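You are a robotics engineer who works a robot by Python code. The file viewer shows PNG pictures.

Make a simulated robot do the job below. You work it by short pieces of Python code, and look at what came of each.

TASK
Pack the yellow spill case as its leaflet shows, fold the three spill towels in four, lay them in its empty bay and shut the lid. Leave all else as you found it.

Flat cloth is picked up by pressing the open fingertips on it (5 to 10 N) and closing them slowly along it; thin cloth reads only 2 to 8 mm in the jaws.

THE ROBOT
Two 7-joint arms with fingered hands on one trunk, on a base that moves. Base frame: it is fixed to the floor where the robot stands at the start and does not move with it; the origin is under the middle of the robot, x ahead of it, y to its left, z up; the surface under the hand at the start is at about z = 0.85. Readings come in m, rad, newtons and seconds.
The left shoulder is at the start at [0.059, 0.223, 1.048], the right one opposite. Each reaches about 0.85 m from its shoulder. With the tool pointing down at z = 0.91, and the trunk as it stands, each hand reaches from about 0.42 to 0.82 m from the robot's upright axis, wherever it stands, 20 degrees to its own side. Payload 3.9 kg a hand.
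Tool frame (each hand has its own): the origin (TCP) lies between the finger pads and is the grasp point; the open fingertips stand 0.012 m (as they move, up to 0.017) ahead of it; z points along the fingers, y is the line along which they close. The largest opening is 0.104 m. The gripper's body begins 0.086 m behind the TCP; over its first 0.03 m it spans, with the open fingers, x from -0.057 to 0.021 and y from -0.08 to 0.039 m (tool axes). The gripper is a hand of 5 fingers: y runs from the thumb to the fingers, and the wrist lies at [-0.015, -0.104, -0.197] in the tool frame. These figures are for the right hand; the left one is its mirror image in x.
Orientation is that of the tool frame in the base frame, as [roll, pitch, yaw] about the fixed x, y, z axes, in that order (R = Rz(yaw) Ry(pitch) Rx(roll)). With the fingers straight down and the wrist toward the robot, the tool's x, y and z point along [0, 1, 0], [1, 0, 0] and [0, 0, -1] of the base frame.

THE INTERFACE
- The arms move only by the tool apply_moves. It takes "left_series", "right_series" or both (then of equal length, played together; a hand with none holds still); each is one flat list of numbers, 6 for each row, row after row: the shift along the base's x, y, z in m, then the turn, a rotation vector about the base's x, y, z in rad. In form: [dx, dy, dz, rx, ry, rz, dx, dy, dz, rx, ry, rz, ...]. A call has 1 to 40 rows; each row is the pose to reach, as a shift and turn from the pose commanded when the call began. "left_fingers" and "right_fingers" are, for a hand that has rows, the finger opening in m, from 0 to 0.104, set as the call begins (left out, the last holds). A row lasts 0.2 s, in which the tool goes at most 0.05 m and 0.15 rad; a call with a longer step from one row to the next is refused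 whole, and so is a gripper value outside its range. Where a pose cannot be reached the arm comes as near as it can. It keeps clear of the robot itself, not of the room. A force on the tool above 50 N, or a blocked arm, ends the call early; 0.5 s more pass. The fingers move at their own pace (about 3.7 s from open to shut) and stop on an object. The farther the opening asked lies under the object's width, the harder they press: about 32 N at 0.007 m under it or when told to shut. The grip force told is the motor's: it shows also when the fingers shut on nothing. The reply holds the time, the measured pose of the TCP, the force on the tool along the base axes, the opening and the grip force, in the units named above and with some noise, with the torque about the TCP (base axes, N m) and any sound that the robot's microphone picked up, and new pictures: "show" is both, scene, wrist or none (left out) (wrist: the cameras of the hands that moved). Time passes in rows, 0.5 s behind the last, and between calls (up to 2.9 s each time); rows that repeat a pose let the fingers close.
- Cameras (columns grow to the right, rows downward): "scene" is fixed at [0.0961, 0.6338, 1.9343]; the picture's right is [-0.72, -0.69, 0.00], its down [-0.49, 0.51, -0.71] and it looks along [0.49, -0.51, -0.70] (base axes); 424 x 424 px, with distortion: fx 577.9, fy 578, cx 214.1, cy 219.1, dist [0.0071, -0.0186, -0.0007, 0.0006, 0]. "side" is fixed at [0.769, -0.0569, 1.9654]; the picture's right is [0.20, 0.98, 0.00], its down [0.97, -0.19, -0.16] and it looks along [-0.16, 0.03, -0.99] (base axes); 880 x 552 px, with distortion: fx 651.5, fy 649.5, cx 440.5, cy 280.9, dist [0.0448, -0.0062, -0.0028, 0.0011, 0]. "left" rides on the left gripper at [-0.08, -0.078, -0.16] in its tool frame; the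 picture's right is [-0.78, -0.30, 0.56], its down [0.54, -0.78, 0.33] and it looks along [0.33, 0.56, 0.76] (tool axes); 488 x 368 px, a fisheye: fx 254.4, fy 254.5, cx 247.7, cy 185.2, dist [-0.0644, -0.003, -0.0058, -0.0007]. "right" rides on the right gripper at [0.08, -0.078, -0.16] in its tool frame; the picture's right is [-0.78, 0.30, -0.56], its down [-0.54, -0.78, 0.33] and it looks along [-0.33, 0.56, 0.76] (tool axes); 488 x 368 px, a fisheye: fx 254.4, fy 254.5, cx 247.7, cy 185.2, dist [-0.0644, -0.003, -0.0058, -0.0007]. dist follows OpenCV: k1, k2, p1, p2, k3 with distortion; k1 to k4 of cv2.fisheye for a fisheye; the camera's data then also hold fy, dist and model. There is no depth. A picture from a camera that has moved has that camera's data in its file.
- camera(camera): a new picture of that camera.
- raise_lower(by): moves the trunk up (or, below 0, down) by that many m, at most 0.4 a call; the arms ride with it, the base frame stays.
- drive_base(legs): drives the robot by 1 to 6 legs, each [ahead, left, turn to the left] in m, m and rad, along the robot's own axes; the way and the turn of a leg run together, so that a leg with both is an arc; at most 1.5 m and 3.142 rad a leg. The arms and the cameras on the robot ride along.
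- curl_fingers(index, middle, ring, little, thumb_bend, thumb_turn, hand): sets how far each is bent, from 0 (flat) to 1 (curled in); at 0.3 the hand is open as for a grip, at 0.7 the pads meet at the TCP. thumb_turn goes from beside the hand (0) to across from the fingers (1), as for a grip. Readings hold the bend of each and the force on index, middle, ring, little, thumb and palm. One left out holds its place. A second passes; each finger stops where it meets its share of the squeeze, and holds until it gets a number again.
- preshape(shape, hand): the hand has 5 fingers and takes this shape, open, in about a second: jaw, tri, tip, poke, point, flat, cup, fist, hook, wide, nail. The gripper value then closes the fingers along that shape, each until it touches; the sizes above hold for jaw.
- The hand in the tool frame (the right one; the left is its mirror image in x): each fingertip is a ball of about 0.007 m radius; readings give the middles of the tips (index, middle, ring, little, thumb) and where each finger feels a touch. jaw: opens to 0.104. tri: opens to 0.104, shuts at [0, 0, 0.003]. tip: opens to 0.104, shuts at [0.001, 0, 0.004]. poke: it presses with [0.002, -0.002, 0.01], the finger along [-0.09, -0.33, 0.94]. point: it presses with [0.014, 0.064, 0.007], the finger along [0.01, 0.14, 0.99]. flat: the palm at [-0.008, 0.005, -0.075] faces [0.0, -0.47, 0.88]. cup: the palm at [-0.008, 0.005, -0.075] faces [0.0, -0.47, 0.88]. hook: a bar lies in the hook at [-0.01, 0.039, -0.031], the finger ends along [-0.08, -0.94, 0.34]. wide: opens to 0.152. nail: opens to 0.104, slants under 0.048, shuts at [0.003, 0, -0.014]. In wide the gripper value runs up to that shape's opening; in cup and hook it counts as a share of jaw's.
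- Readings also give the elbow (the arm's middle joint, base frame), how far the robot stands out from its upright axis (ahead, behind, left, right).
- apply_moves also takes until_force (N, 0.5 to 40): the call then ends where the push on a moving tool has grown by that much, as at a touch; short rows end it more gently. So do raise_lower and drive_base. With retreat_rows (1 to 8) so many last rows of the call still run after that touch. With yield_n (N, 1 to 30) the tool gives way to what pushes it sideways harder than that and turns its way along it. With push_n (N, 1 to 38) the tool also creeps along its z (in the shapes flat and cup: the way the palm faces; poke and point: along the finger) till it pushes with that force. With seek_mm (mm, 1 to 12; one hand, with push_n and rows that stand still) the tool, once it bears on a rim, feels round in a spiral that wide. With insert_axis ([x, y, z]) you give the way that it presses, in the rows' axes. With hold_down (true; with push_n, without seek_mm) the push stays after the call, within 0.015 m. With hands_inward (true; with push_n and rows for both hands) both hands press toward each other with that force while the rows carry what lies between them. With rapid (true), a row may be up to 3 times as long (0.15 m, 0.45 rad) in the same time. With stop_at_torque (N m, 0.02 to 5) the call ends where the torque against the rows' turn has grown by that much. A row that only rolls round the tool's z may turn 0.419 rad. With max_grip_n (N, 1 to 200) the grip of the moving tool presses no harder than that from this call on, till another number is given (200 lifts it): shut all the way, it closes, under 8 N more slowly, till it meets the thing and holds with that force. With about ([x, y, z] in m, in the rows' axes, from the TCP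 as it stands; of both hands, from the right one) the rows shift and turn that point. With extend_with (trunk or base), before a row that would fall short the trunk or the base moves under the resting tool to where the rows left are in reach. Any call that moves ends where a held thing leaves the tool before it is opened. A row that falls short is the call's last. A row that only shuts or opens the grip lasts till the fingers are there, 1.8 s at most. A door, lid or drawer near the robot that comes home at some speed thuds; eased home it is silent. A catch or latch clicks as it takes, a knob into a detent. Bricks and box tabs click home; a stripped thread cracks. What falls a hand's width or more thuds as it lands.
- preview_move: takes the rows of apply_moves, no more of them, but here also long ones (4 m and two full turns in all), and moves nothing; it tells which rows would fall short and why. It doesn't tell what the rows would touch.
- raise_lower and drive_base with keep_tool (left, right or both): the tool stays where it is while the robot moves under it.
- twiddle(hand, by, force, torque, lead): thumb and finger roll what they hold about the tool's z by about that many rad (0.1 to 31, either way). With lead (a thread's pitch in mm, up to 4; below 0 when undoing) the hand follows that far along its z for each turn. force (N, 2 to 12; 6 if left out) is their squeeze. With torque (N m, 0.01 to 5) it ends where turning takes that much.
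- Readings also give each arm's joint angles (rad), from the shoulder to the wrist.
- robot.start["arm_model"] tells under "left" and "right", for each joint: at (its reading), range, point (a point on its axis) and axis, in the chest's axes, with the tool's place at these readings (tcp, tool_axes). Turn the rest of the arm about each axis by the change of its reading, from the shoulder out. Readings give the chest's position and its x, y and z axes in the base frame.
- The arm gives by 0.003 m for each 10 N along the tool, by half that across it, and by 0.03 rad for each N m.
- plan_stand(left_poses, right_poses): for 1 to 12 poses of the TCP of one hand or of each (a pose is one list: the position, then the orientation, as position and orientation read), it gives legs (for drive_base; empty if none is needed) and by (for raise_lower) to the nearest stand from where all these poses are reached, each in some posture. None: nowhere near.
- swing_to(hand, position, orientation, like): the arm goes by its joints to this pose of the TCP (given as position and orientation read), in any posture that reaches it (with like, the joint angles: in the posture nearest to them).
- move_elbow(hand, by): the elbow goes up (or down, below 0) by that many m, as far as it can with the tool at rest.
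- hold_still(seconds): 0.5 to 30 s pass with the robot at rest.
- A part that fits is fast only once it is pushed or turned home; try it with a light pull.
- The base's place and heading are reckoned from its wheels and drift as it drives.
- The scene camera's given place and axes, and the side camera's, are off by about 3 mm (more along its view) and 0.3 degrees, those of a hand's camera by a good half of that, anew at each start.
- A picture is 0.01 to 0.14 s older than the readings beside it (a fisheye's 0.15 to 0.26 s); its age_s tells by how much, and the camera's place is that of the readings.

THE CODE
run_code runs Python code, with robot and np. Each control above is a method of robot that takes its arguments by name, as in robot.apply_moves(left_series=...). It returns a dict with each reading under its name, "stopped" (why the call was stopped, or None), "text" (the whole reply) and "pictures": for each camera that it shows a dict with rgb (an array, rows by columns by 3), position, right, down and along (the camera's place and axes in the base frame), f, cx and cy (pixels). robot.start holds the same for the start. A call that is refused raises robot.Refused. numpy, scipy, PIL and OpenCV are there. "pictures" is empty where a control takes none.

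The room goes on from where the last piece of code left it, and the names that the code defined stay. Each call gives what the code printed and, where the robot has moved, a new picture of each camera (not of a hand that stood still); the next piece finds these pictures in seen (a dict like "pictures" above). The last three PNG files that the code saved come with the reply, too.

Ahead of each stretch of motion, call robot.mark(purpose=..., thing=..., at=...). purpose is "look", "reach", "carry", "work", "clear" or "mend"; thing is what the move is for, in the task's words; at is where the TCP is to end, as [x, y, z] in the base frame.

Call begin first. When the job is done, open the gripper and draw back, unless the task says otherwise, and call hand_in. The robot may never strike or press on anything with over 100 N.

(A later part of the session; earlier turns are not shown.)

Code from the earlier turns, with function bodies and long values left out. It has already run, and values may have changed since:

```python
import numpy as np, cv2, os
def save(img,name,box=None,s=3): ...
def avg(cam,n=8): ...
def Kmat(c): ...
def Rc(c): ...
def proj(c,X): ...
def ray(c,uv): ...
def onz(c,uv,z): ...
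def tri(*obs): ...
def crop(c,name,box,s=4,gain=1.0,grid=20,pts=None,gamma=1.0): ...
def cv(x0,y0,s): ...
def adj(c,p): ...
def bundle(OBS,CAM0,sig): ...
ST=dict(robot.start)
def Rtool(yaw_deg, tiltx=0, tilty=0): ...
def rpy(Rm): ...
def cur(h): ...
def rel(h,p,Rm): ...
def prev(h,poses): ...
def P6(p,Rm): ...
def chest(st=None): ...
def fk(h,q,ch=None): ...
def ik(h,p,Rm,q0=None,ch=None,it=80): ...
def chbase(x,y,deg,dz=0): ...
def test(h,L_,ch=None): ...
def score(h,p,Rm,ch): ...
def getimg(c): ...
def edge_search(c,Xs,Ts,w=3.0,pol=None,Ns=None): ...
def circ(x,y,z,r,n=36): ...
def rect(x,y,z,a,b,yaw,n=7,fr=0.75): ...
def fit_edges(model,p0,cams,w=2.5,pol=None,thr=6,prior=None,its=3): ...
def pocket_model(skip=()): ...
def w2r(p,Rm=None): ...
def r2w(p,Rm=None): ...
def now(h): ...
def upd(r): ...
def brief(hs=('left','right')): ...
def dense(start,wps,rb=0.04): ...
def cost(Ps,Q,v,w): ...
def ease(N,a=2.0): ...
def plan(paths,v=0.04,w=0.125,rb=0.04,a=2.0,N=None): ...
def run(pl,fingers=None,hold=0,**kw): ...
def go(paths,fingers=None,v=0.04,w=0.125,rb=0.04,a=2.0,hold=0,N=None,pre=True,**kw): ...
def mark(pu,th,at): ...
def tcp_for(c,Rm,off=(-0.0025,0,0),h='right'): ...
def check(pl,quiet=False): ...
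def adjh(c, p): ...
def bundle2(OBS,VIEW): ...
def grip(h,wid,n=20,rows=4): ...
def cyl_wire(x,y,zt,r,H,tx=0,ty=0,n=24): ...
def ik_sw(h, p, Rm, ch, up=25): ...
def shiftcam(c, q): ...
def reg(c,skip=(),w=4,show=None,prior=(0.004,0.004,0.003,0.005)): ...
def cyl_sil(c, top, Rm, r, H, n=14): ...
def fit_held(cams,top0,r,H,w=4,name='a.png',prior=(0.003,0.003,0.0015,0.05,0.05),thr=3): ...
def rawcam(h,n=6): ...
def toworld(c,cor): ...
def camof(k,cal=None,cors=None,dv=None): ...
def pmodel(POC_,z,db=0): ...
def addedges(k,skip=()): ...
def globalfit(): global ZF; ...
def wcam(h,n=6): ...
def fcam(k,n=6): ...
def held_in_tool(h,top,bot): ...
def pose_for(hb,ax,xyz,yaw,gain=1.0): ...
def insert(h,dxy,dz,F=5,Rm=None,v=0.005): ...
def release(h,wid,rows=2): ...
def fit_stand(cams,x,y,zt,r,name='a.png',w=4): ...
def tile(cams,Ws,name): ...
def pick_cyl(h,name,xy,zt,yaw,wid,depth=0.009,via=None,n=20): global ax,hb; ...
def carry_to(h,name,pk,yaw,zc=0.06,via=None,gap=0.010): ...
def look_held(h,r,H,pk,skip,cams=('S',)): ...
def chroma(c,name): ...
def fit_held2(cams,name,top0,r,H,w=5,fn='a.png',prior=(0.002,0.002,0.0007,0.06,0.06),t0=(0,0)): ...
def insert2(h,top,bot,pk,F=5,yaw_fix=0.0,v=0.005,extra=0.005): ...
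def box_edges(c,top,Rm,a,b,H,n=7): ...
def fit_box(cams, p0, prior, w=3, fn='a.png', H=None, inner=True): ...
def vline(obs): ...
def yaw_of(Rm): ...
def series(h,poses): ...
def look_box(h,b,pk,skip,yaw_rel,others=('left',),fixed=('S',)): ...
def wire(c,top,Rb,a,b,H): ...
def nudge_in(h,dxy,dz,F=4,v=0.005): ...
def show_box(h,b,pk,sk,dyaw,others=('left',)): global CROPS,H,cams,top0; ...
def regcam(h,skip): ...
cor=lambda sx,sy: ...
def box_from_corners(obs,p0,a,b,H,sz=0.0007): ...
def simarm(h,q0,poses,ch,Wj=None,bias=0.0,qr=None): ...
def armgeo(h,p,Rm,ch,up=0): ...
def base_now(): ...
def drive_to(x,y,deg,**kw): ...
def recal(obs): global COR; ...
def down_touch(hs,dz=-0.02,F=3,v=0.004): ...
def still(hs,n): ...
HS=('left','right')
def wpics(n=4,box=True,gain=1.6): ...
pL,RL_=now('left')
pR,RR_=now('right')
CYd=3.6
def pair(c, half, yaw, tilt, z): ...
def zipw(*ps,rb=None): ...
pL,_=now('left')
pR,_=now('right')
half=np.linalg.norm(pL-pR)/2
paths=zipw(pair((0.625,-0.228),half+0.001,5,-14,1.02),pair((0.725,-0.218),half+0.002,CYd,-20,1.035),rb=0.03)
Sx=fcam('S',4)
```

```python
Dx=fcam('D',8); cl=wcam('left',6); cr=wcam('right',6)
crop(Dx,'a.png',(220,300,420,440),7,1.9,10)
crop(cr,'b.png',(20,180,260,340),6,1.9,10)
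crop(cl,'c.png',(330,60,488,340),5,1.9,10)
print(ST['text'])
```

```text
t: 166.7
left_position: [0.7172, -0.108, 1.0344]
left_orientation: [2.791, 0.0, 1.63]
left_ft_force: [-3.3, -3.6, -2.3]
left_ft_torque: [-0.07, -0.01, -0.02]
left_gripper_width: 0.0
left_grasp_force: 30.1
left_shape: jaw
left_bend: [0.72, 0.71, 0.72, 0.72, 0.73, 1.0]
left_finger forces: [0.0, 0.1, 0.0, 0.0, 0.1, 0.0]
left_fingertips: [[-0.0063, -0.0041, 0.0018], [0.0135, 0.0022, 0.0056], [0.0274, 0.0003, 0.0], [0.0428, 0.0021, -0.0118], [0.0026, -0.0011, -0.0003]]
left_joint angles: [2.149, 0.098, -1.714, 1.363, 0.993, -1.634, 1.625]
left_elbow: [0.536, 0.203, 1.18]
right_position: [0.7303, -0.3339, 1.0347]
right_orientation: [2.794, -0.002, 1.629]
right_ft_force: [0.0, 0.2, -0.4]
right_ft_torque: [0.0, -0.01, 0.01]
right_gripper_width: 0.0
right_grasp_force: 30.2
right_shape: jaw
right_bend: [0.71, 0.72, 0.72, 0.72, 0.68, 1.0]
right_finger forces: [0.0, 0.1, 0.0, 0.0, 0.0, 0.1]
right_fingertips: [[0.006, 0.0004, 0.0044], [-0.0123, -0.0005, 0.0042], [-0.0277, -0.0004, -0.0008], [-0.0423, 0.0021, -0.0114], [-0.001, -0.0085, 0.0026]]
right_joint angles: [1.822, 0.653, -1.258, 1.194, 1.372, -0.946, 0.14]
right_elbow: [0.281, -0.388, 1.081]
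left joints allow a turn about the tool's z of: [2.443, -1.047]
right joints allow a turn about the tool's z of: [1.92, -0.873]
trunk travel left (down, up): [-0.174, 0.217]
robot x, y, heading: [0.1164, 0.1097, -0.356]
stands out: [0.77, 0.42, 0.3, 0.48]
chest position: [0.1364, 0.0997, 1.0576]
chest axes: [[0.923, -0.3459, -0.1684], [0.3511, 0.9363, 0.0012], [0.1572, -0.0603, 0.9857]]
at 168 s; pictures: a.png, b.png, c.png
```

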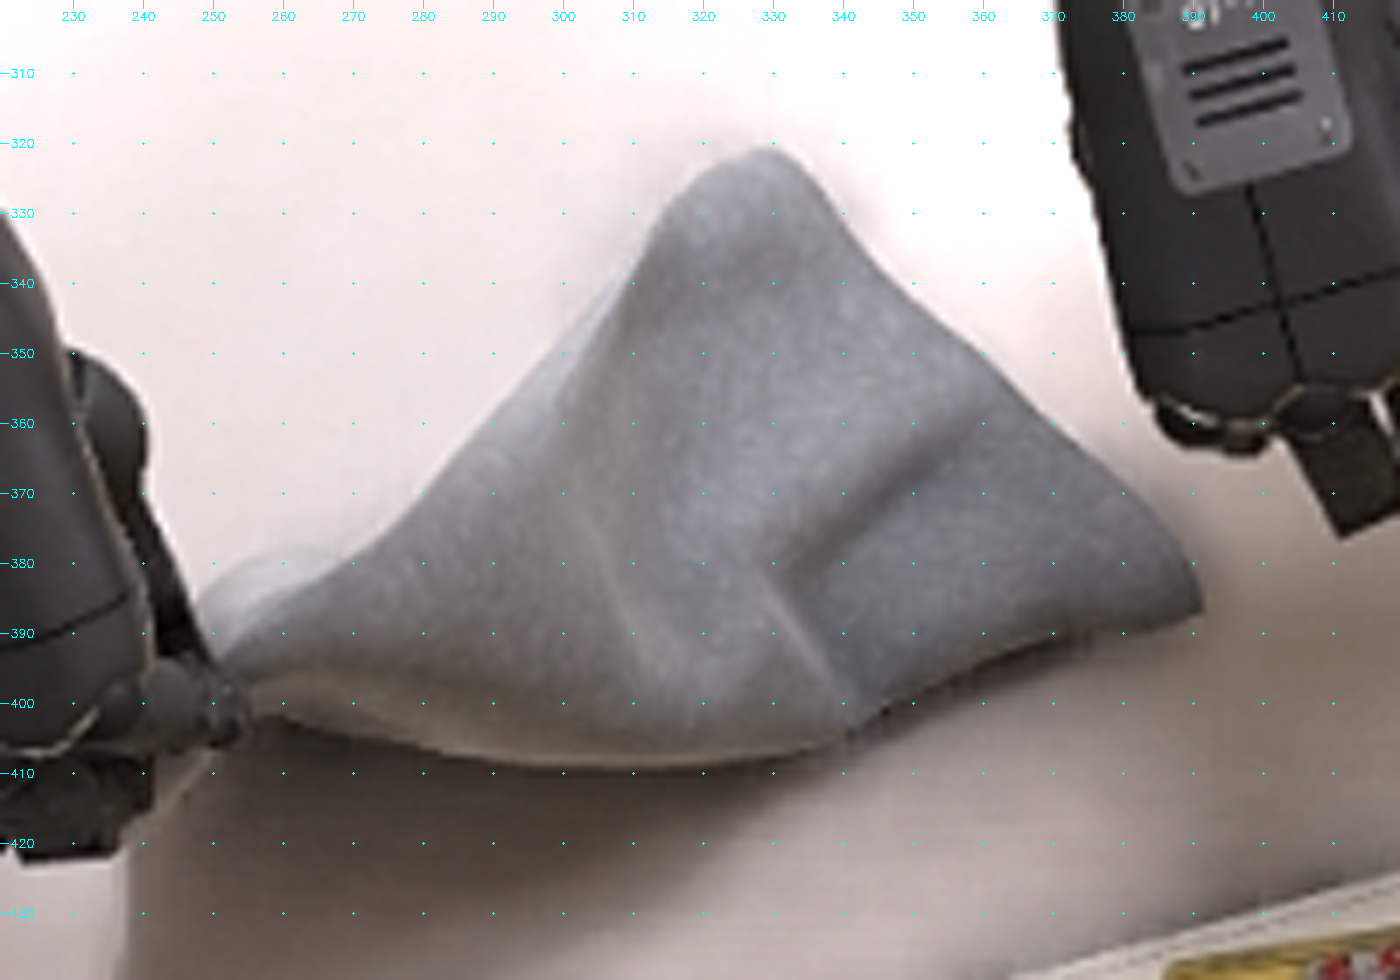

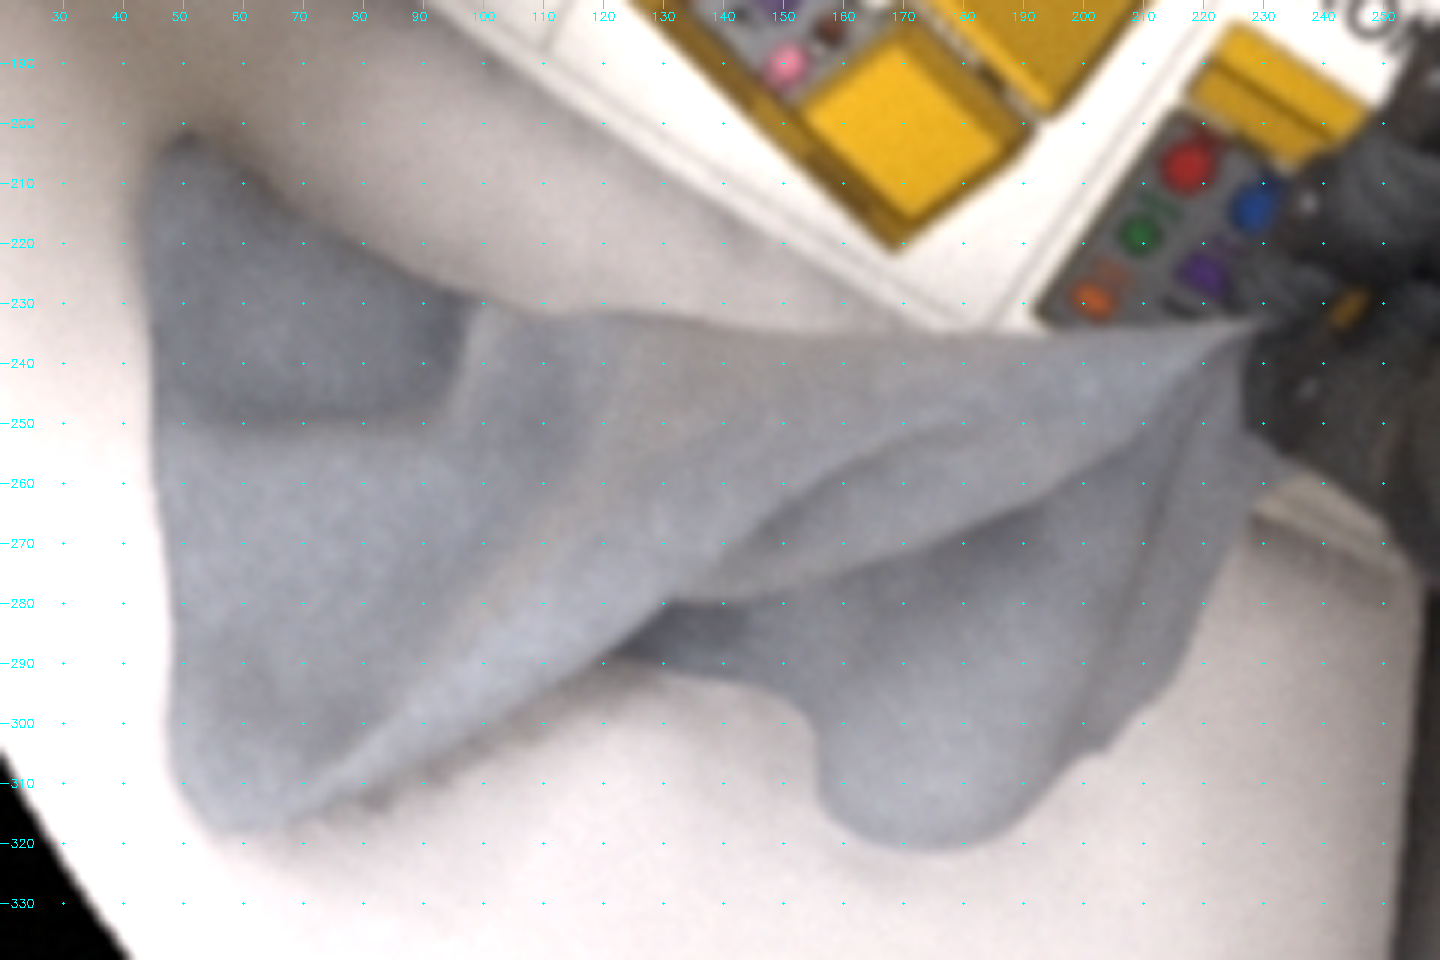

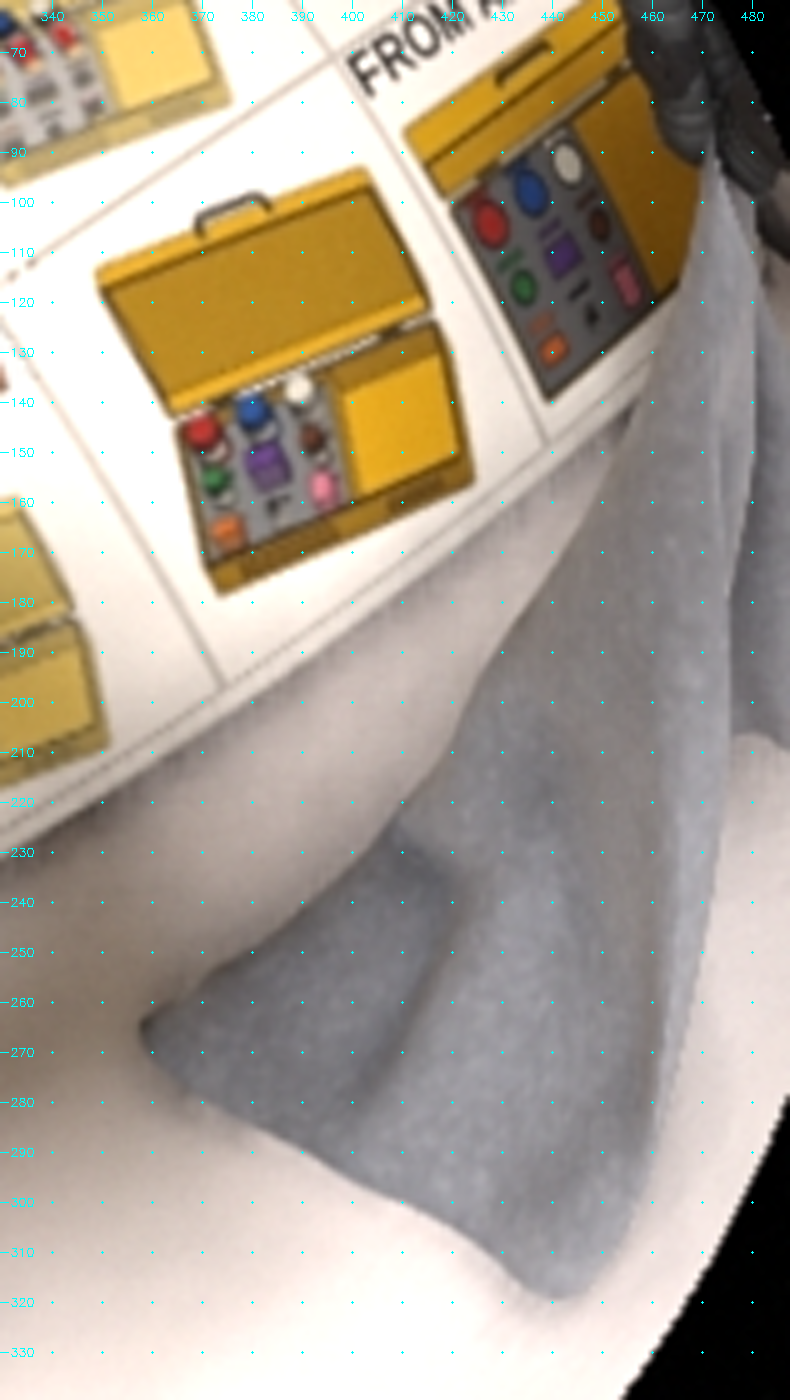

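```python
a_=cv(220,300,7); b_=cv(20,180,6); c_=cv(330,60,5)
tip=tri((Dx,a_(1203,605)),(cr,b_(187,130)),(cl,c_(137,1027))); print('tip',tip)
print('round',tri((Dx,a_(770,148)),(cr,b_(215,826)),(cl,c_(565,1298))))
print('kink',tri((Dx,a_(862,722)),(cr,b_(476,297)),(cl,c_(392,818))))
print('dent',tri((Dx,a_(762,572)),(cr,b_(450,410)),(cl,c_(465,890))))
print('crease mid',tri((Dx,a_(1030,645)),(cl,c_(260,930))), tri((Dx,a_(1030,645)),(cr,b_(310,225))))
print(now('right')[0],np.linalg.norm(tip[0]-now('right')[0]))
```

```text
tip (array([ 0.7509, -0.1375,  0.8489]), [0.001, 0.0011, 0.0014])
round (array([ 0.6207, -0.2243,  0.8371]), [0.0024, 0.0018, 0.0006])
kink (array([ 0.762 , -0.2225,  0.8612]), [0.0022, 0.0008, 0.0029])
dent (array([ 0.7235, -0.2328,  0.8827]), [0.0015, 0.0016, 0.0024])
crease mid (array([ 0.7524, -0.1791,  0.861 ]), [0.0012, 0.0012]) (array([ 0.7522, -0.1788,  0.8557]), [0.0003, 0.0003])
[ 0.7324 -0.331   1.0347] 0.2689341729545227
at 168 s; pictures: none, as the robot has not moved
```

```python
edge=[(1203,605),(1190,565),(1160,520),(1080,450),(1030,400),(970,340),(900,280),(850,225),(820,178),(790,152),(765,147),(720,162),(685,192),(655,228),(635,268),(590,325),(540,385)]
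Ew=np.array([onz(Dx,a_(*p),0.856) for p in edge]); s=np.r_[0,np.cumsum(np.linalg.norm(np.diff(Ew,axis=0),axis=1))]
for e,w,ss in zip(edge,Ew,s): print(e,w[:2],round(ss,3))
tile([cr,cl],[Ew,Ew],'a.png')
```

```text
(1203, 605) [ 0.7507 -0.1361] 0.0
(1190, 565) [ 0.7407 -0.1374] 0.01
(1160, 520) [ 0.7287 -0.1426] 0.023
(1080, 450) [ 0.7084 -0.1586] 0.049
(1030, 400) [ 0.6942 -0.1683] 0.066
(970, 340) [ 0.6771 -0.1801] 0.087
(900, 280) [ 0.6594 -0.1942] 0.11
(850, 225) [ 0.6439 -0.2039] 0.128
(820, 178) [ 0.6311 -0.2091] 0.142
(790, 152) [ 0.6234 -0.2152] 0.152
(765, 147) [ 0.621 -0.221] 0.158
(720, 162) [ 0.6225 -0.2324] 0.169
(685, 192) [ 0.6281 -0.242 ] 0.18
(655, 228) [ 0.6354 -0.2505] 0.192
(635, 268) [ 0.6441 -0.2569] 0.202
(590, 325) [ 0.6557 -0.2698] 0.22
(540, 385) [ 0.6678 -0.2839] 0.238
at 168 s; pictures: a.png
```

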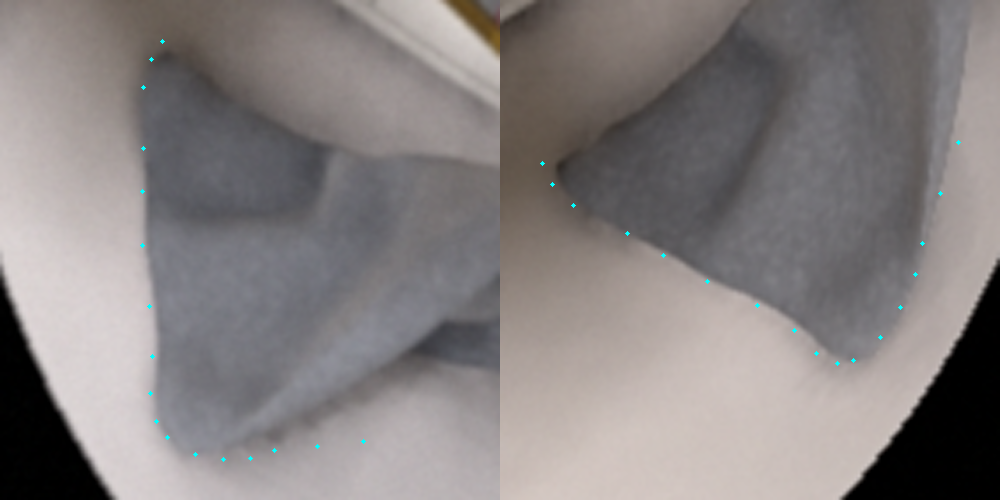

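```python
RL_=Rtool(-43,-2); g=np.array([0.638,-0.2415,0.880])
mark('mend','grey towel',g-[0,0,0.017])
paths={'left':[([0.66,-0.15,0.95],Rtool(-35,-6),0.04),(g+[-0.004,0.008,0.02],RL_,0.02),(g,RL_)]}
pl=plan(paths,v=0.025); print(check(pl))
go(paths,{'left':0.038},v=0.025); brief('left')
cl,cr=wpics()
```

```text
preview 13 rows: ['every row is in reach']
True
t 171.4 stopped: None
  left [ 0.6373 -0.2417  0.8799] yaw -43.2 z [ 0.03  -0.028 -0.999] F [-0.2, 0.0, 0.2] w 0.04 g 0.0 ff [0.1, 0.0, 0.0, 0.0, 0.0, 0.0] 
    q [ 1.82 -0.05 -1.61  1.17  1.12 -1.11  0.94] elb [0.542, 0.149, 1.075]
  * left joints allow a turn about the tool's z of: [1.222, -0.873]
at 172 s; pictures: scene, left, side, a.png
```

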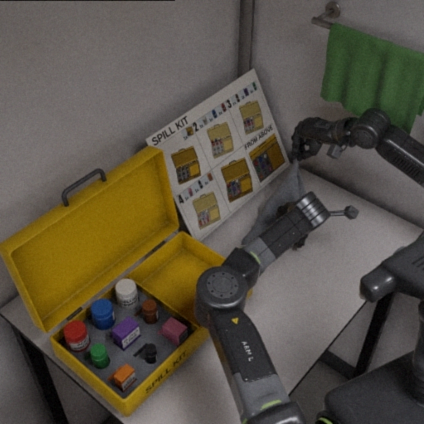

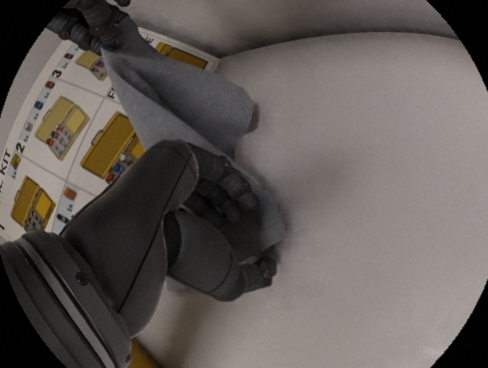

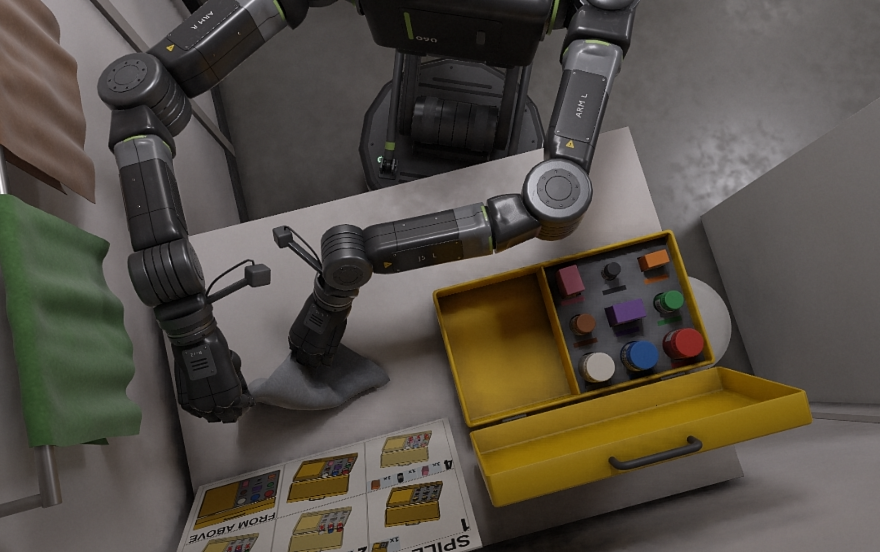

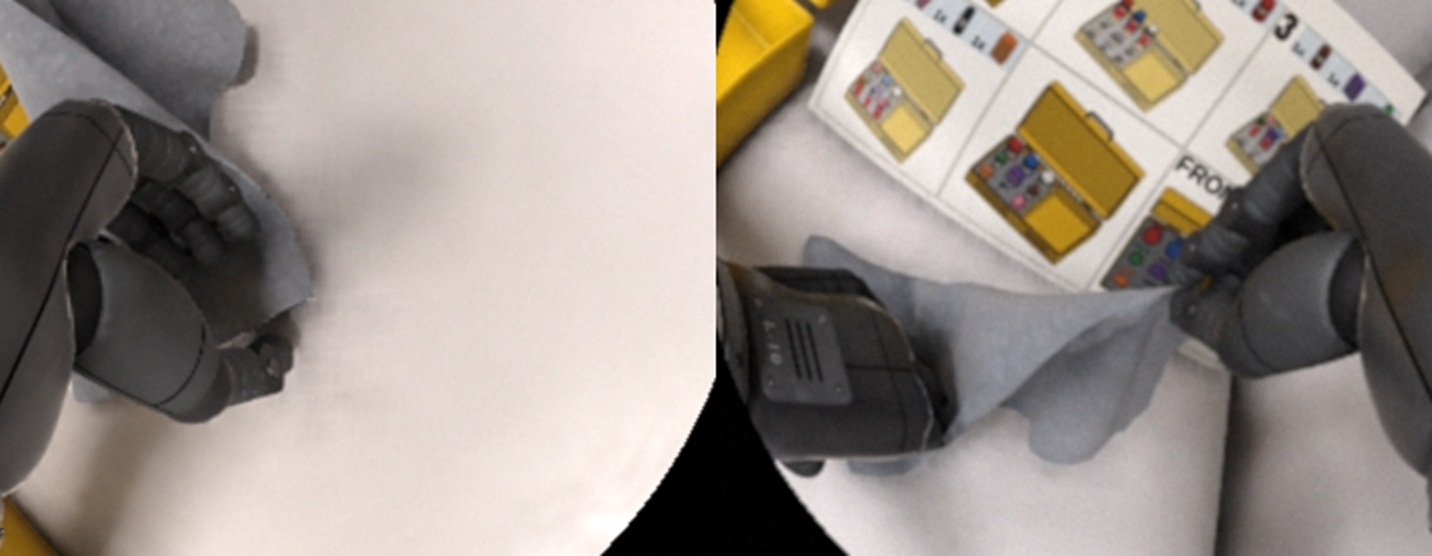

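```python
cl=wcam('left',6); cr=wcam('right',6); Dx=fcam('D',6)
p,Rm=now('left'); tips=np.array(ST['left_fingertips'])@Rm.T+p; drop=tips.copy(); drop[:,2]=0.852
crop(cl,'a.png',(150,130,330,320),7,2.0,10,pts=proj(cl,np.r_[tips,drop]))
crop(cr,'b.png',(0,180,240,350),6,1.9,10)
crop(Dx,'c.png',(220,300,420,440),6,1.9,10)
```

```text
at 172 s; pictures: a.png, b.png, c.png
```

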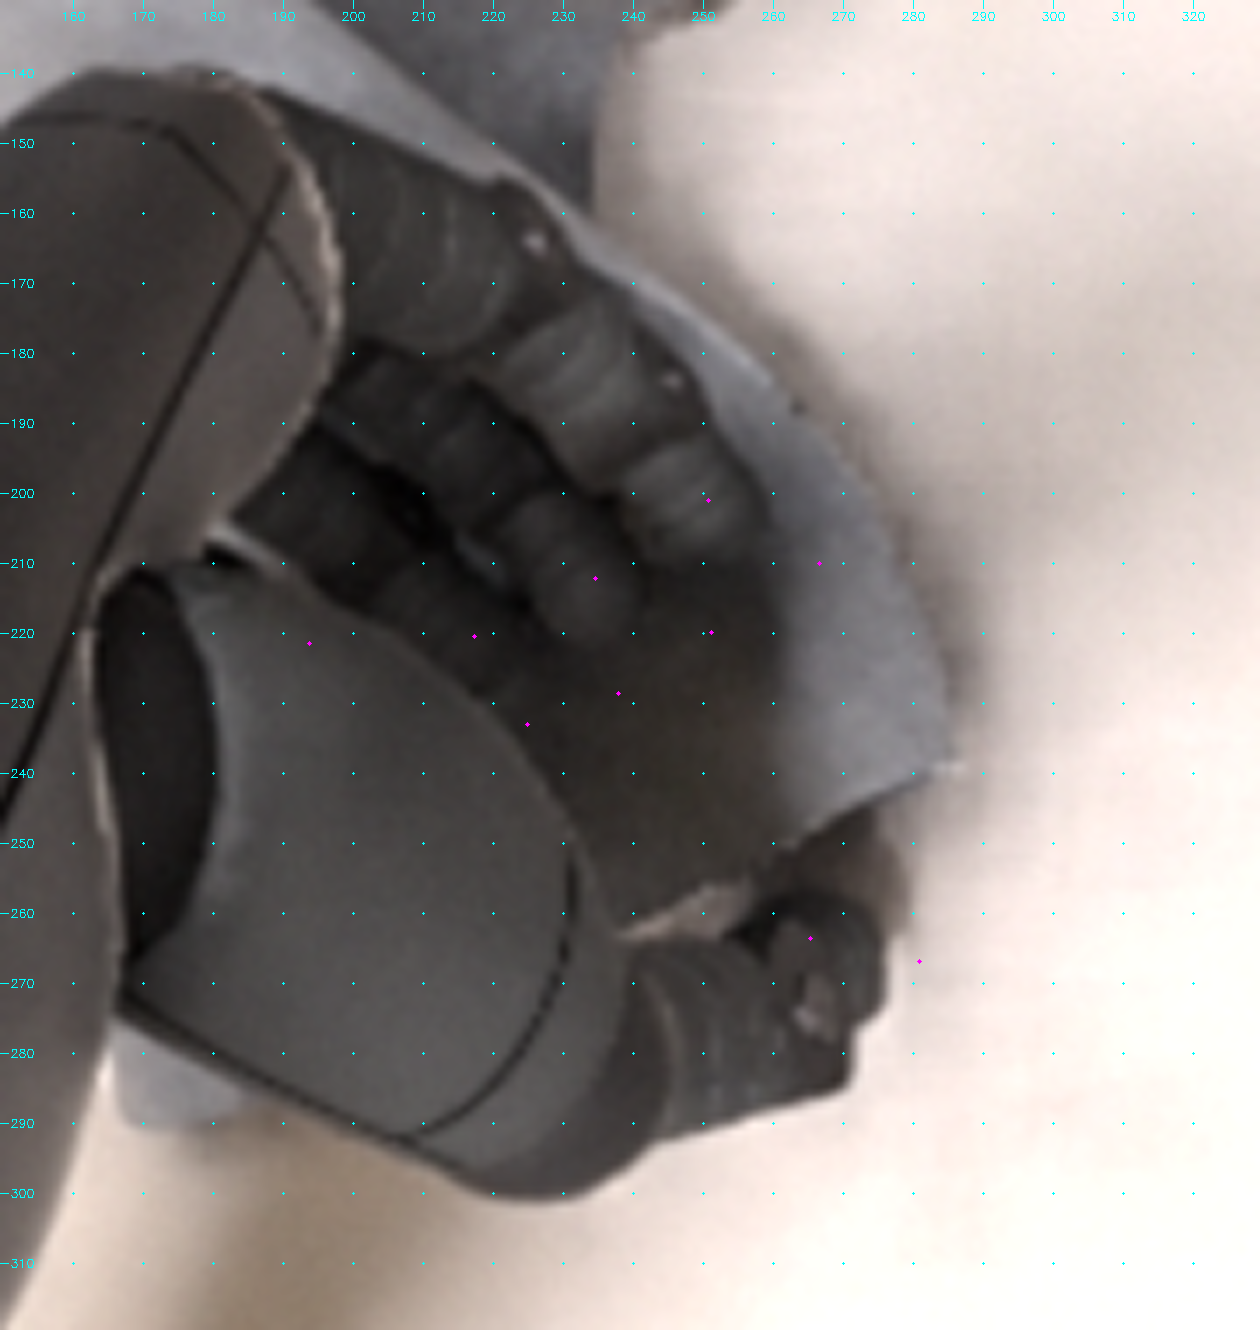

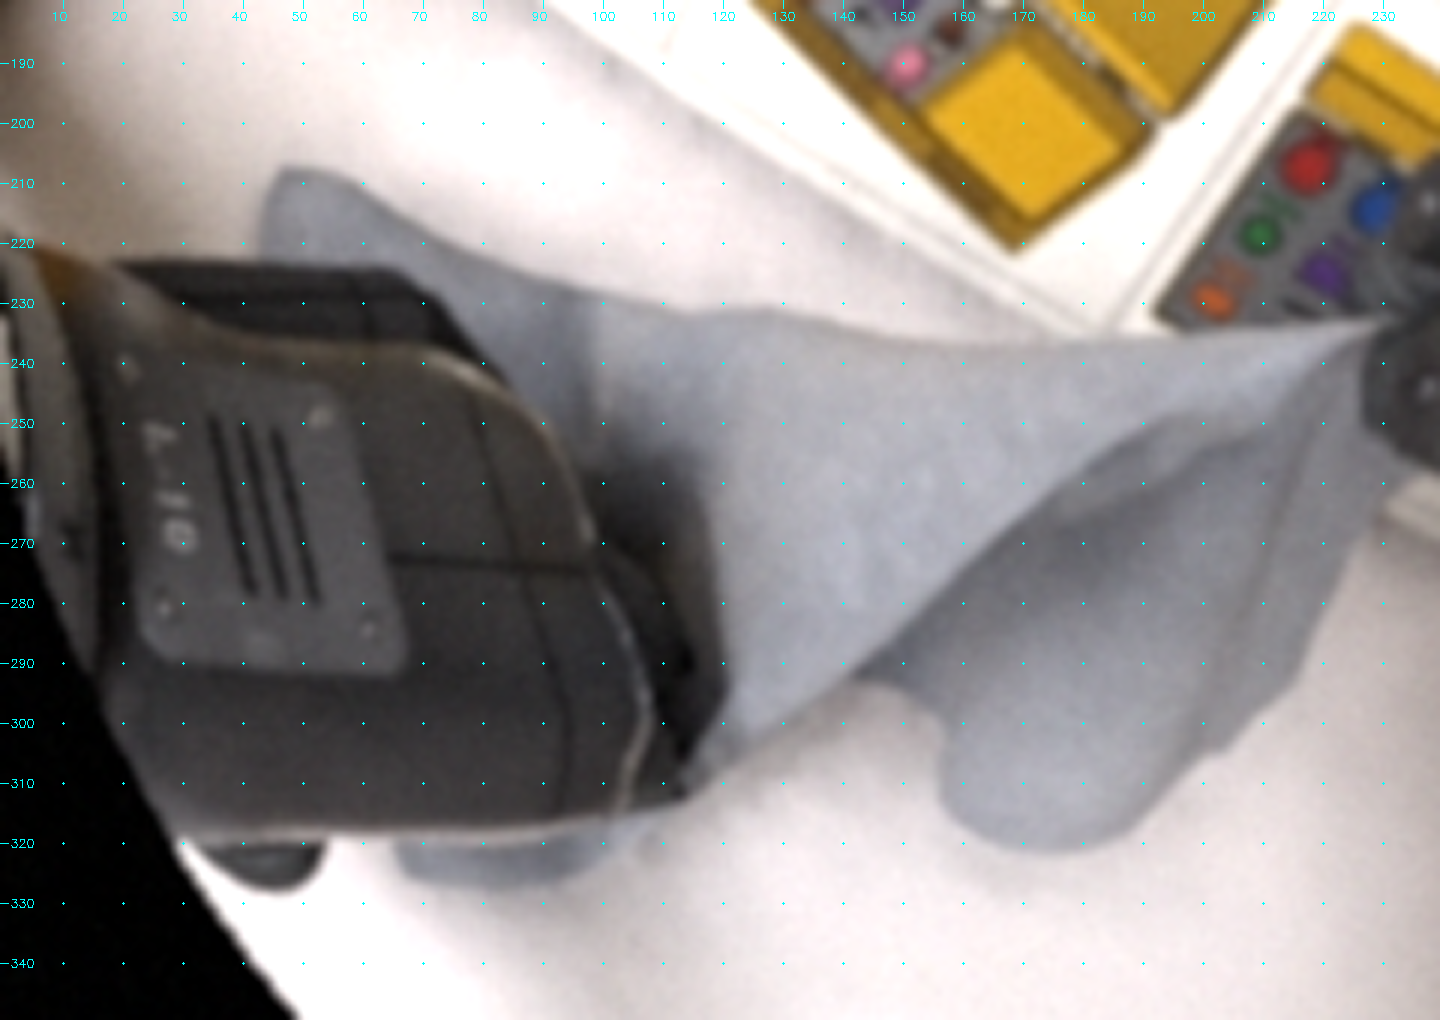

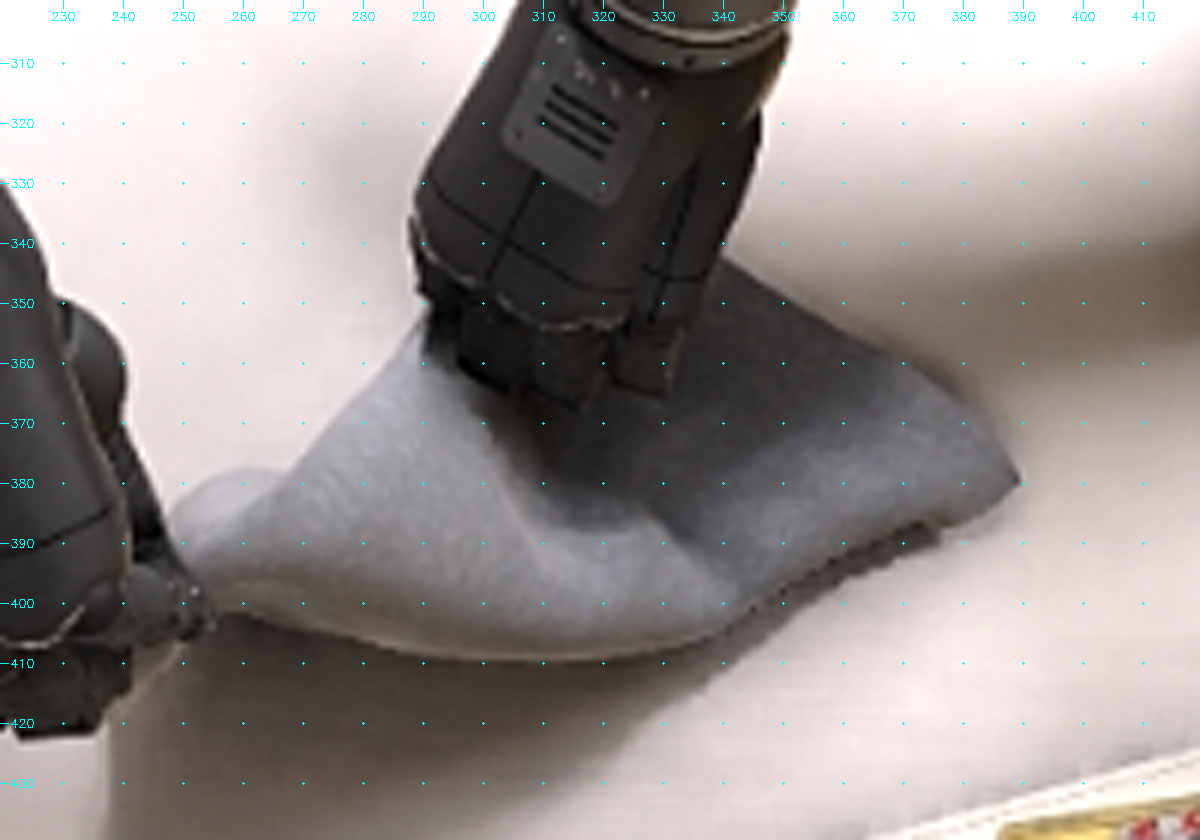

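```python
a_=cv(150,130,7); c_=cv(220,300,6); b_=cv(0,180,6)
for z in(0.855,0.865):
    print(z,[onz(cl,a_(*p),z)[:2] for p in((950,768),(850,812),(750,875),(620,935))],'fold',[onz(cl,a_(*p),z)[:2] for p in((935,650),(880,510),(790,400))])
print('tip',onz(Dx,c_(1020,480),0.856),[onz(Dx,c_(*p),0.856)[:2] for p in((960,405),(860,340),(730,258))])
print(tri((cl,a_(950,768)),(cr,b_(410,872))))
print(tips)
```

```text
0.855 [array([ 0.6223, -0.2457]), array([ 0.6326, -0.2366]), array([ 0.6422, -0.2248]), array([ 0.6568, -0.2107])] fold [array([ 0.6301, -0.258 ]), array([ 0.6448, -0.2722]), array([ 0.6644, -0.2828])]
0.865 [array([ 0.6167, -0.2455]), array([ 0.6264, -0.2369]), array([ 0.6356, -0.2258]), array([ 0.6493, -0.2125])] fold [array([ 0.6241, -0.2572]), array([ 0.638 , -0.2705]), array([ 0.6565, -0.2806])]
tip [ 0.7395 -0.1372  0.856 ] [array([ 0.7156, -0.15  ]), array([ 0.6922, -0.1745]), array([ 0.6622, -0.2066])]
(array([ 0.6226, -0.2452,  0.8545]), [0.0004, 0.0004])
[[ 0.6525 -0.264   0.8771]
 [ 0.6644 -0.251   0.8767]
 [ 0.675  -0.239   0.881 ]
 [ 0.6878 -0.2301  0.894 ]
 [ 0.6179 -0.2235  0.8763]]
at 172 s; pictures: none, as the robot has not moved
```

```python
p,Rm=now('left'); g=np.array([0.637,-0.2555,0.880])
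poses=[(p+(g-p)*0.5+[0,0,0.002],Rm),(g,Rm)]+[(g-[0,0,0.004*(i+1)],Rm) for i in range(6)]
run({'left':poses},until_force=3); brief('left')
run(still(['left'],3),push_n=7); brief('left')
c1=wcam('left',3)
run(still(['left'],8),{'left':0.0},push_n=7,max_grip_n=14); brief('left'); print(ST['left_fingertips'])
c2=wcam('left',3)
crop(np.concatenate([c1['f32'][130:320,150:330],c2['f32'][130:320,150:330]],1),'a.png',(0,0,360,190),4,2.0,0)
```

```text
t 173.9 stopped: stopped in row 8 (left hand): the force on the tool changed by as much as was asked; the commanded pose now lies on the row's line, as far along as the tool got
  left [ 0.6377 -0.2558  0.863 ] yaw -43.1 z [ 0.028 -0.026 -0.999] F [0.4, -0.2, 2.5] w 0.0377 g 0.1 ff [0.0, 0.0, 0.0, 0.1, 1.1, 0.0] 
    q [ 1.78 -0.1  -1.61  1.09  1.1  -1.09  0.93] elb [0.534, 0.134, 1.063]
  * left joints allow a turn about the tool's z of: [1.047, -0.698]
  * stopped in row 8 (left hand): the force on the tool changed by as much as was asked; the commanded pose now lies on the row's line, as far along as the tool got
t 175.4 stopped: None
  left [ 0.6376 -0.2554  0.8626] yaw -43.1 z [ 0.03  -0.031 -0.999] F [0.3, -0.1, 7.5] w 0.0371 g 0.0 ff [0.0, 0.0, 0.1, 0.1, 4.2, 0.0] 
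    q [ 1.78 -0.1  -1.61  1.09  1.09 -1.09  0.93] elb [0.535, 0.135, 1.062]
  * left joints allow a turn about the tool's z of: [1.047, -0.698]
t 179.8 stopped: None
  left [ 0.6383 -0.2551  0.8636] yaw -43.1 z [ 0.033 -0.028 -0.999] F [1.1, 0.0, 6.8] w 0.0 g 13.6 ff [0.1, 0.0, 0.0, 0.1, 0.0, 0.0] 
    q [ 1.78 -0.1  -1.61  1.09  1.09 -1.09  0.93] elb [0.535, 0.135, 1.063]
  * left joints allow a turn about the tool's z of: [1.047, -0.698]
[[-0.007, 0.0102, 0.0036], [0.0099, 0.0039, 0.0053], [0.0277, 0.001, 0.0003], [0.0428, 0.0021, -0.0116], [-0.0014, -0.0067, 0.0043]]
at 180 s; pictures: scene, left, side, a.png
```

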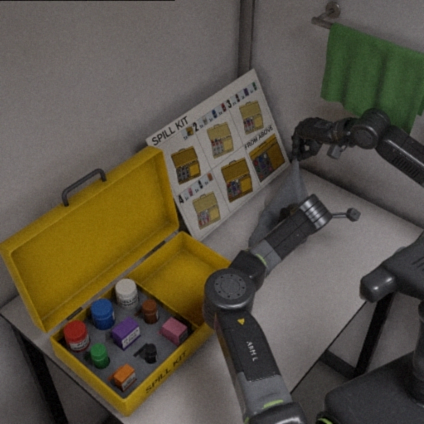

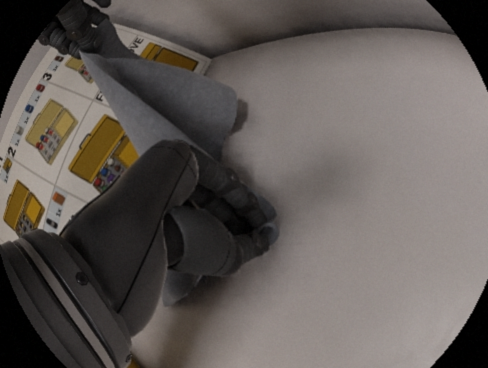

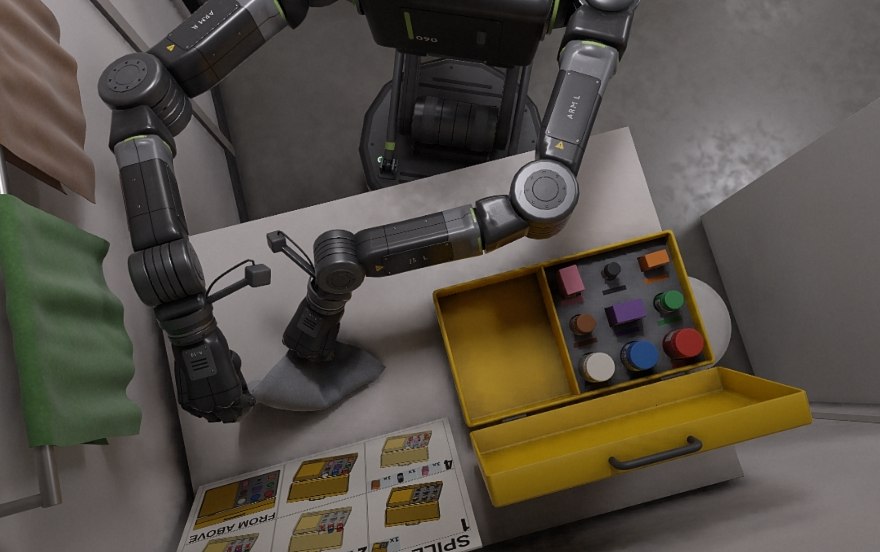

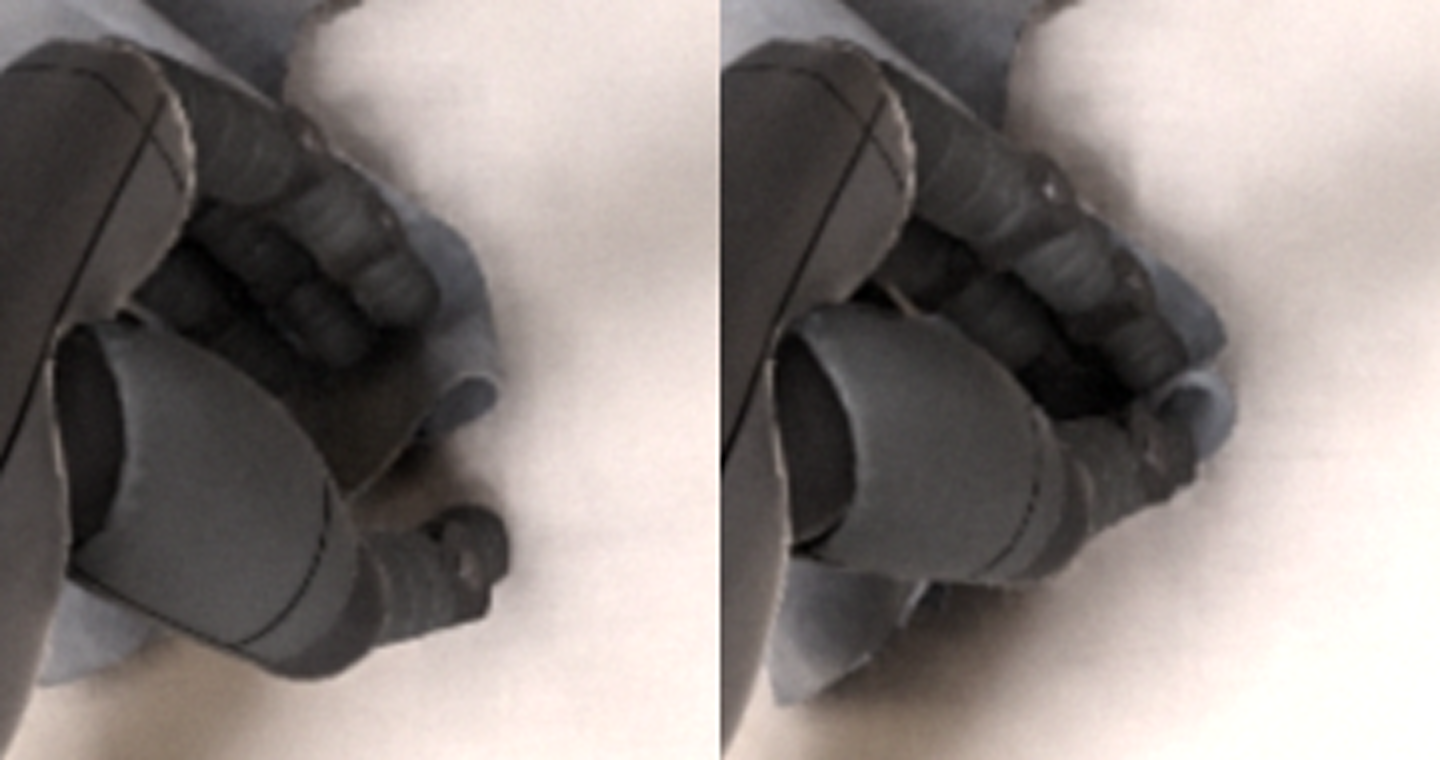

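```python
pR,_=now('right'); pL,_=now('left')
def sph(dirv,r): v=np.array(dirv,float); return pR+r*v/np.linalg.norm(v)
paths={'left':[(sph([-0.40,0.55,-0.73],0.203),Rtool(-41,-4)),(sph([-0.3,0.82,-0.48],0.203),Rtool(-32,-10)),(sph([-0.06,1,0],0.203),Rtool(-20,-20))]}
go(paths,v=0.016,a=3); brief(); print(ST['left_fingertips'])
cl,cr=wpics()
Sx=fcam('S',4); crop(Sx,'b.png',(190,130,404,310),5,1.6,0)
```

```text
t 184.2 stopped: None
  left [ 0.7195 -0.1287  1.0314] yaw -20.0 z [ 0.315 -0.12  -0.942] F [-0.3, 0.0, -0.3] w 0.0 g 14.4 ff [0.0, 0.0, 0.1, 0.1, 0.0, 0.0] 
    q [ 2.04  0.24 -1.56  1.48  0.91 -1.37  1.31] elb [0.559, 0.244, 1.145]
  right [ 0.7323 -0.3314  1.0348] yaw 3.5 z [ 0.341  0.023 -0.94 ] F [0.2, 0.0, -0.3] w 0.0 g 29.7 ff [0.0, 0.1, 0.0, 0.0, 0.0, 0.0] 
    q [ 1.85  0.66 -1.29  1.2   1.39 -0.94  0.14] elb [0.28, -0.389, 1.083]
  * left joints allow a turn about the tool's z of: [2.094, -1.396]
[[-0.0059, 0.0088, 0.0041], [0.0111, 0.0055, 0.0063], [0.0277, 0.001, 0.0003], [0.0428, 0.0021, -0.0116], [-0.001, -0.006, 0.0028]]
at 188 s; pictures: scene, left, side, a.png, b.png
```

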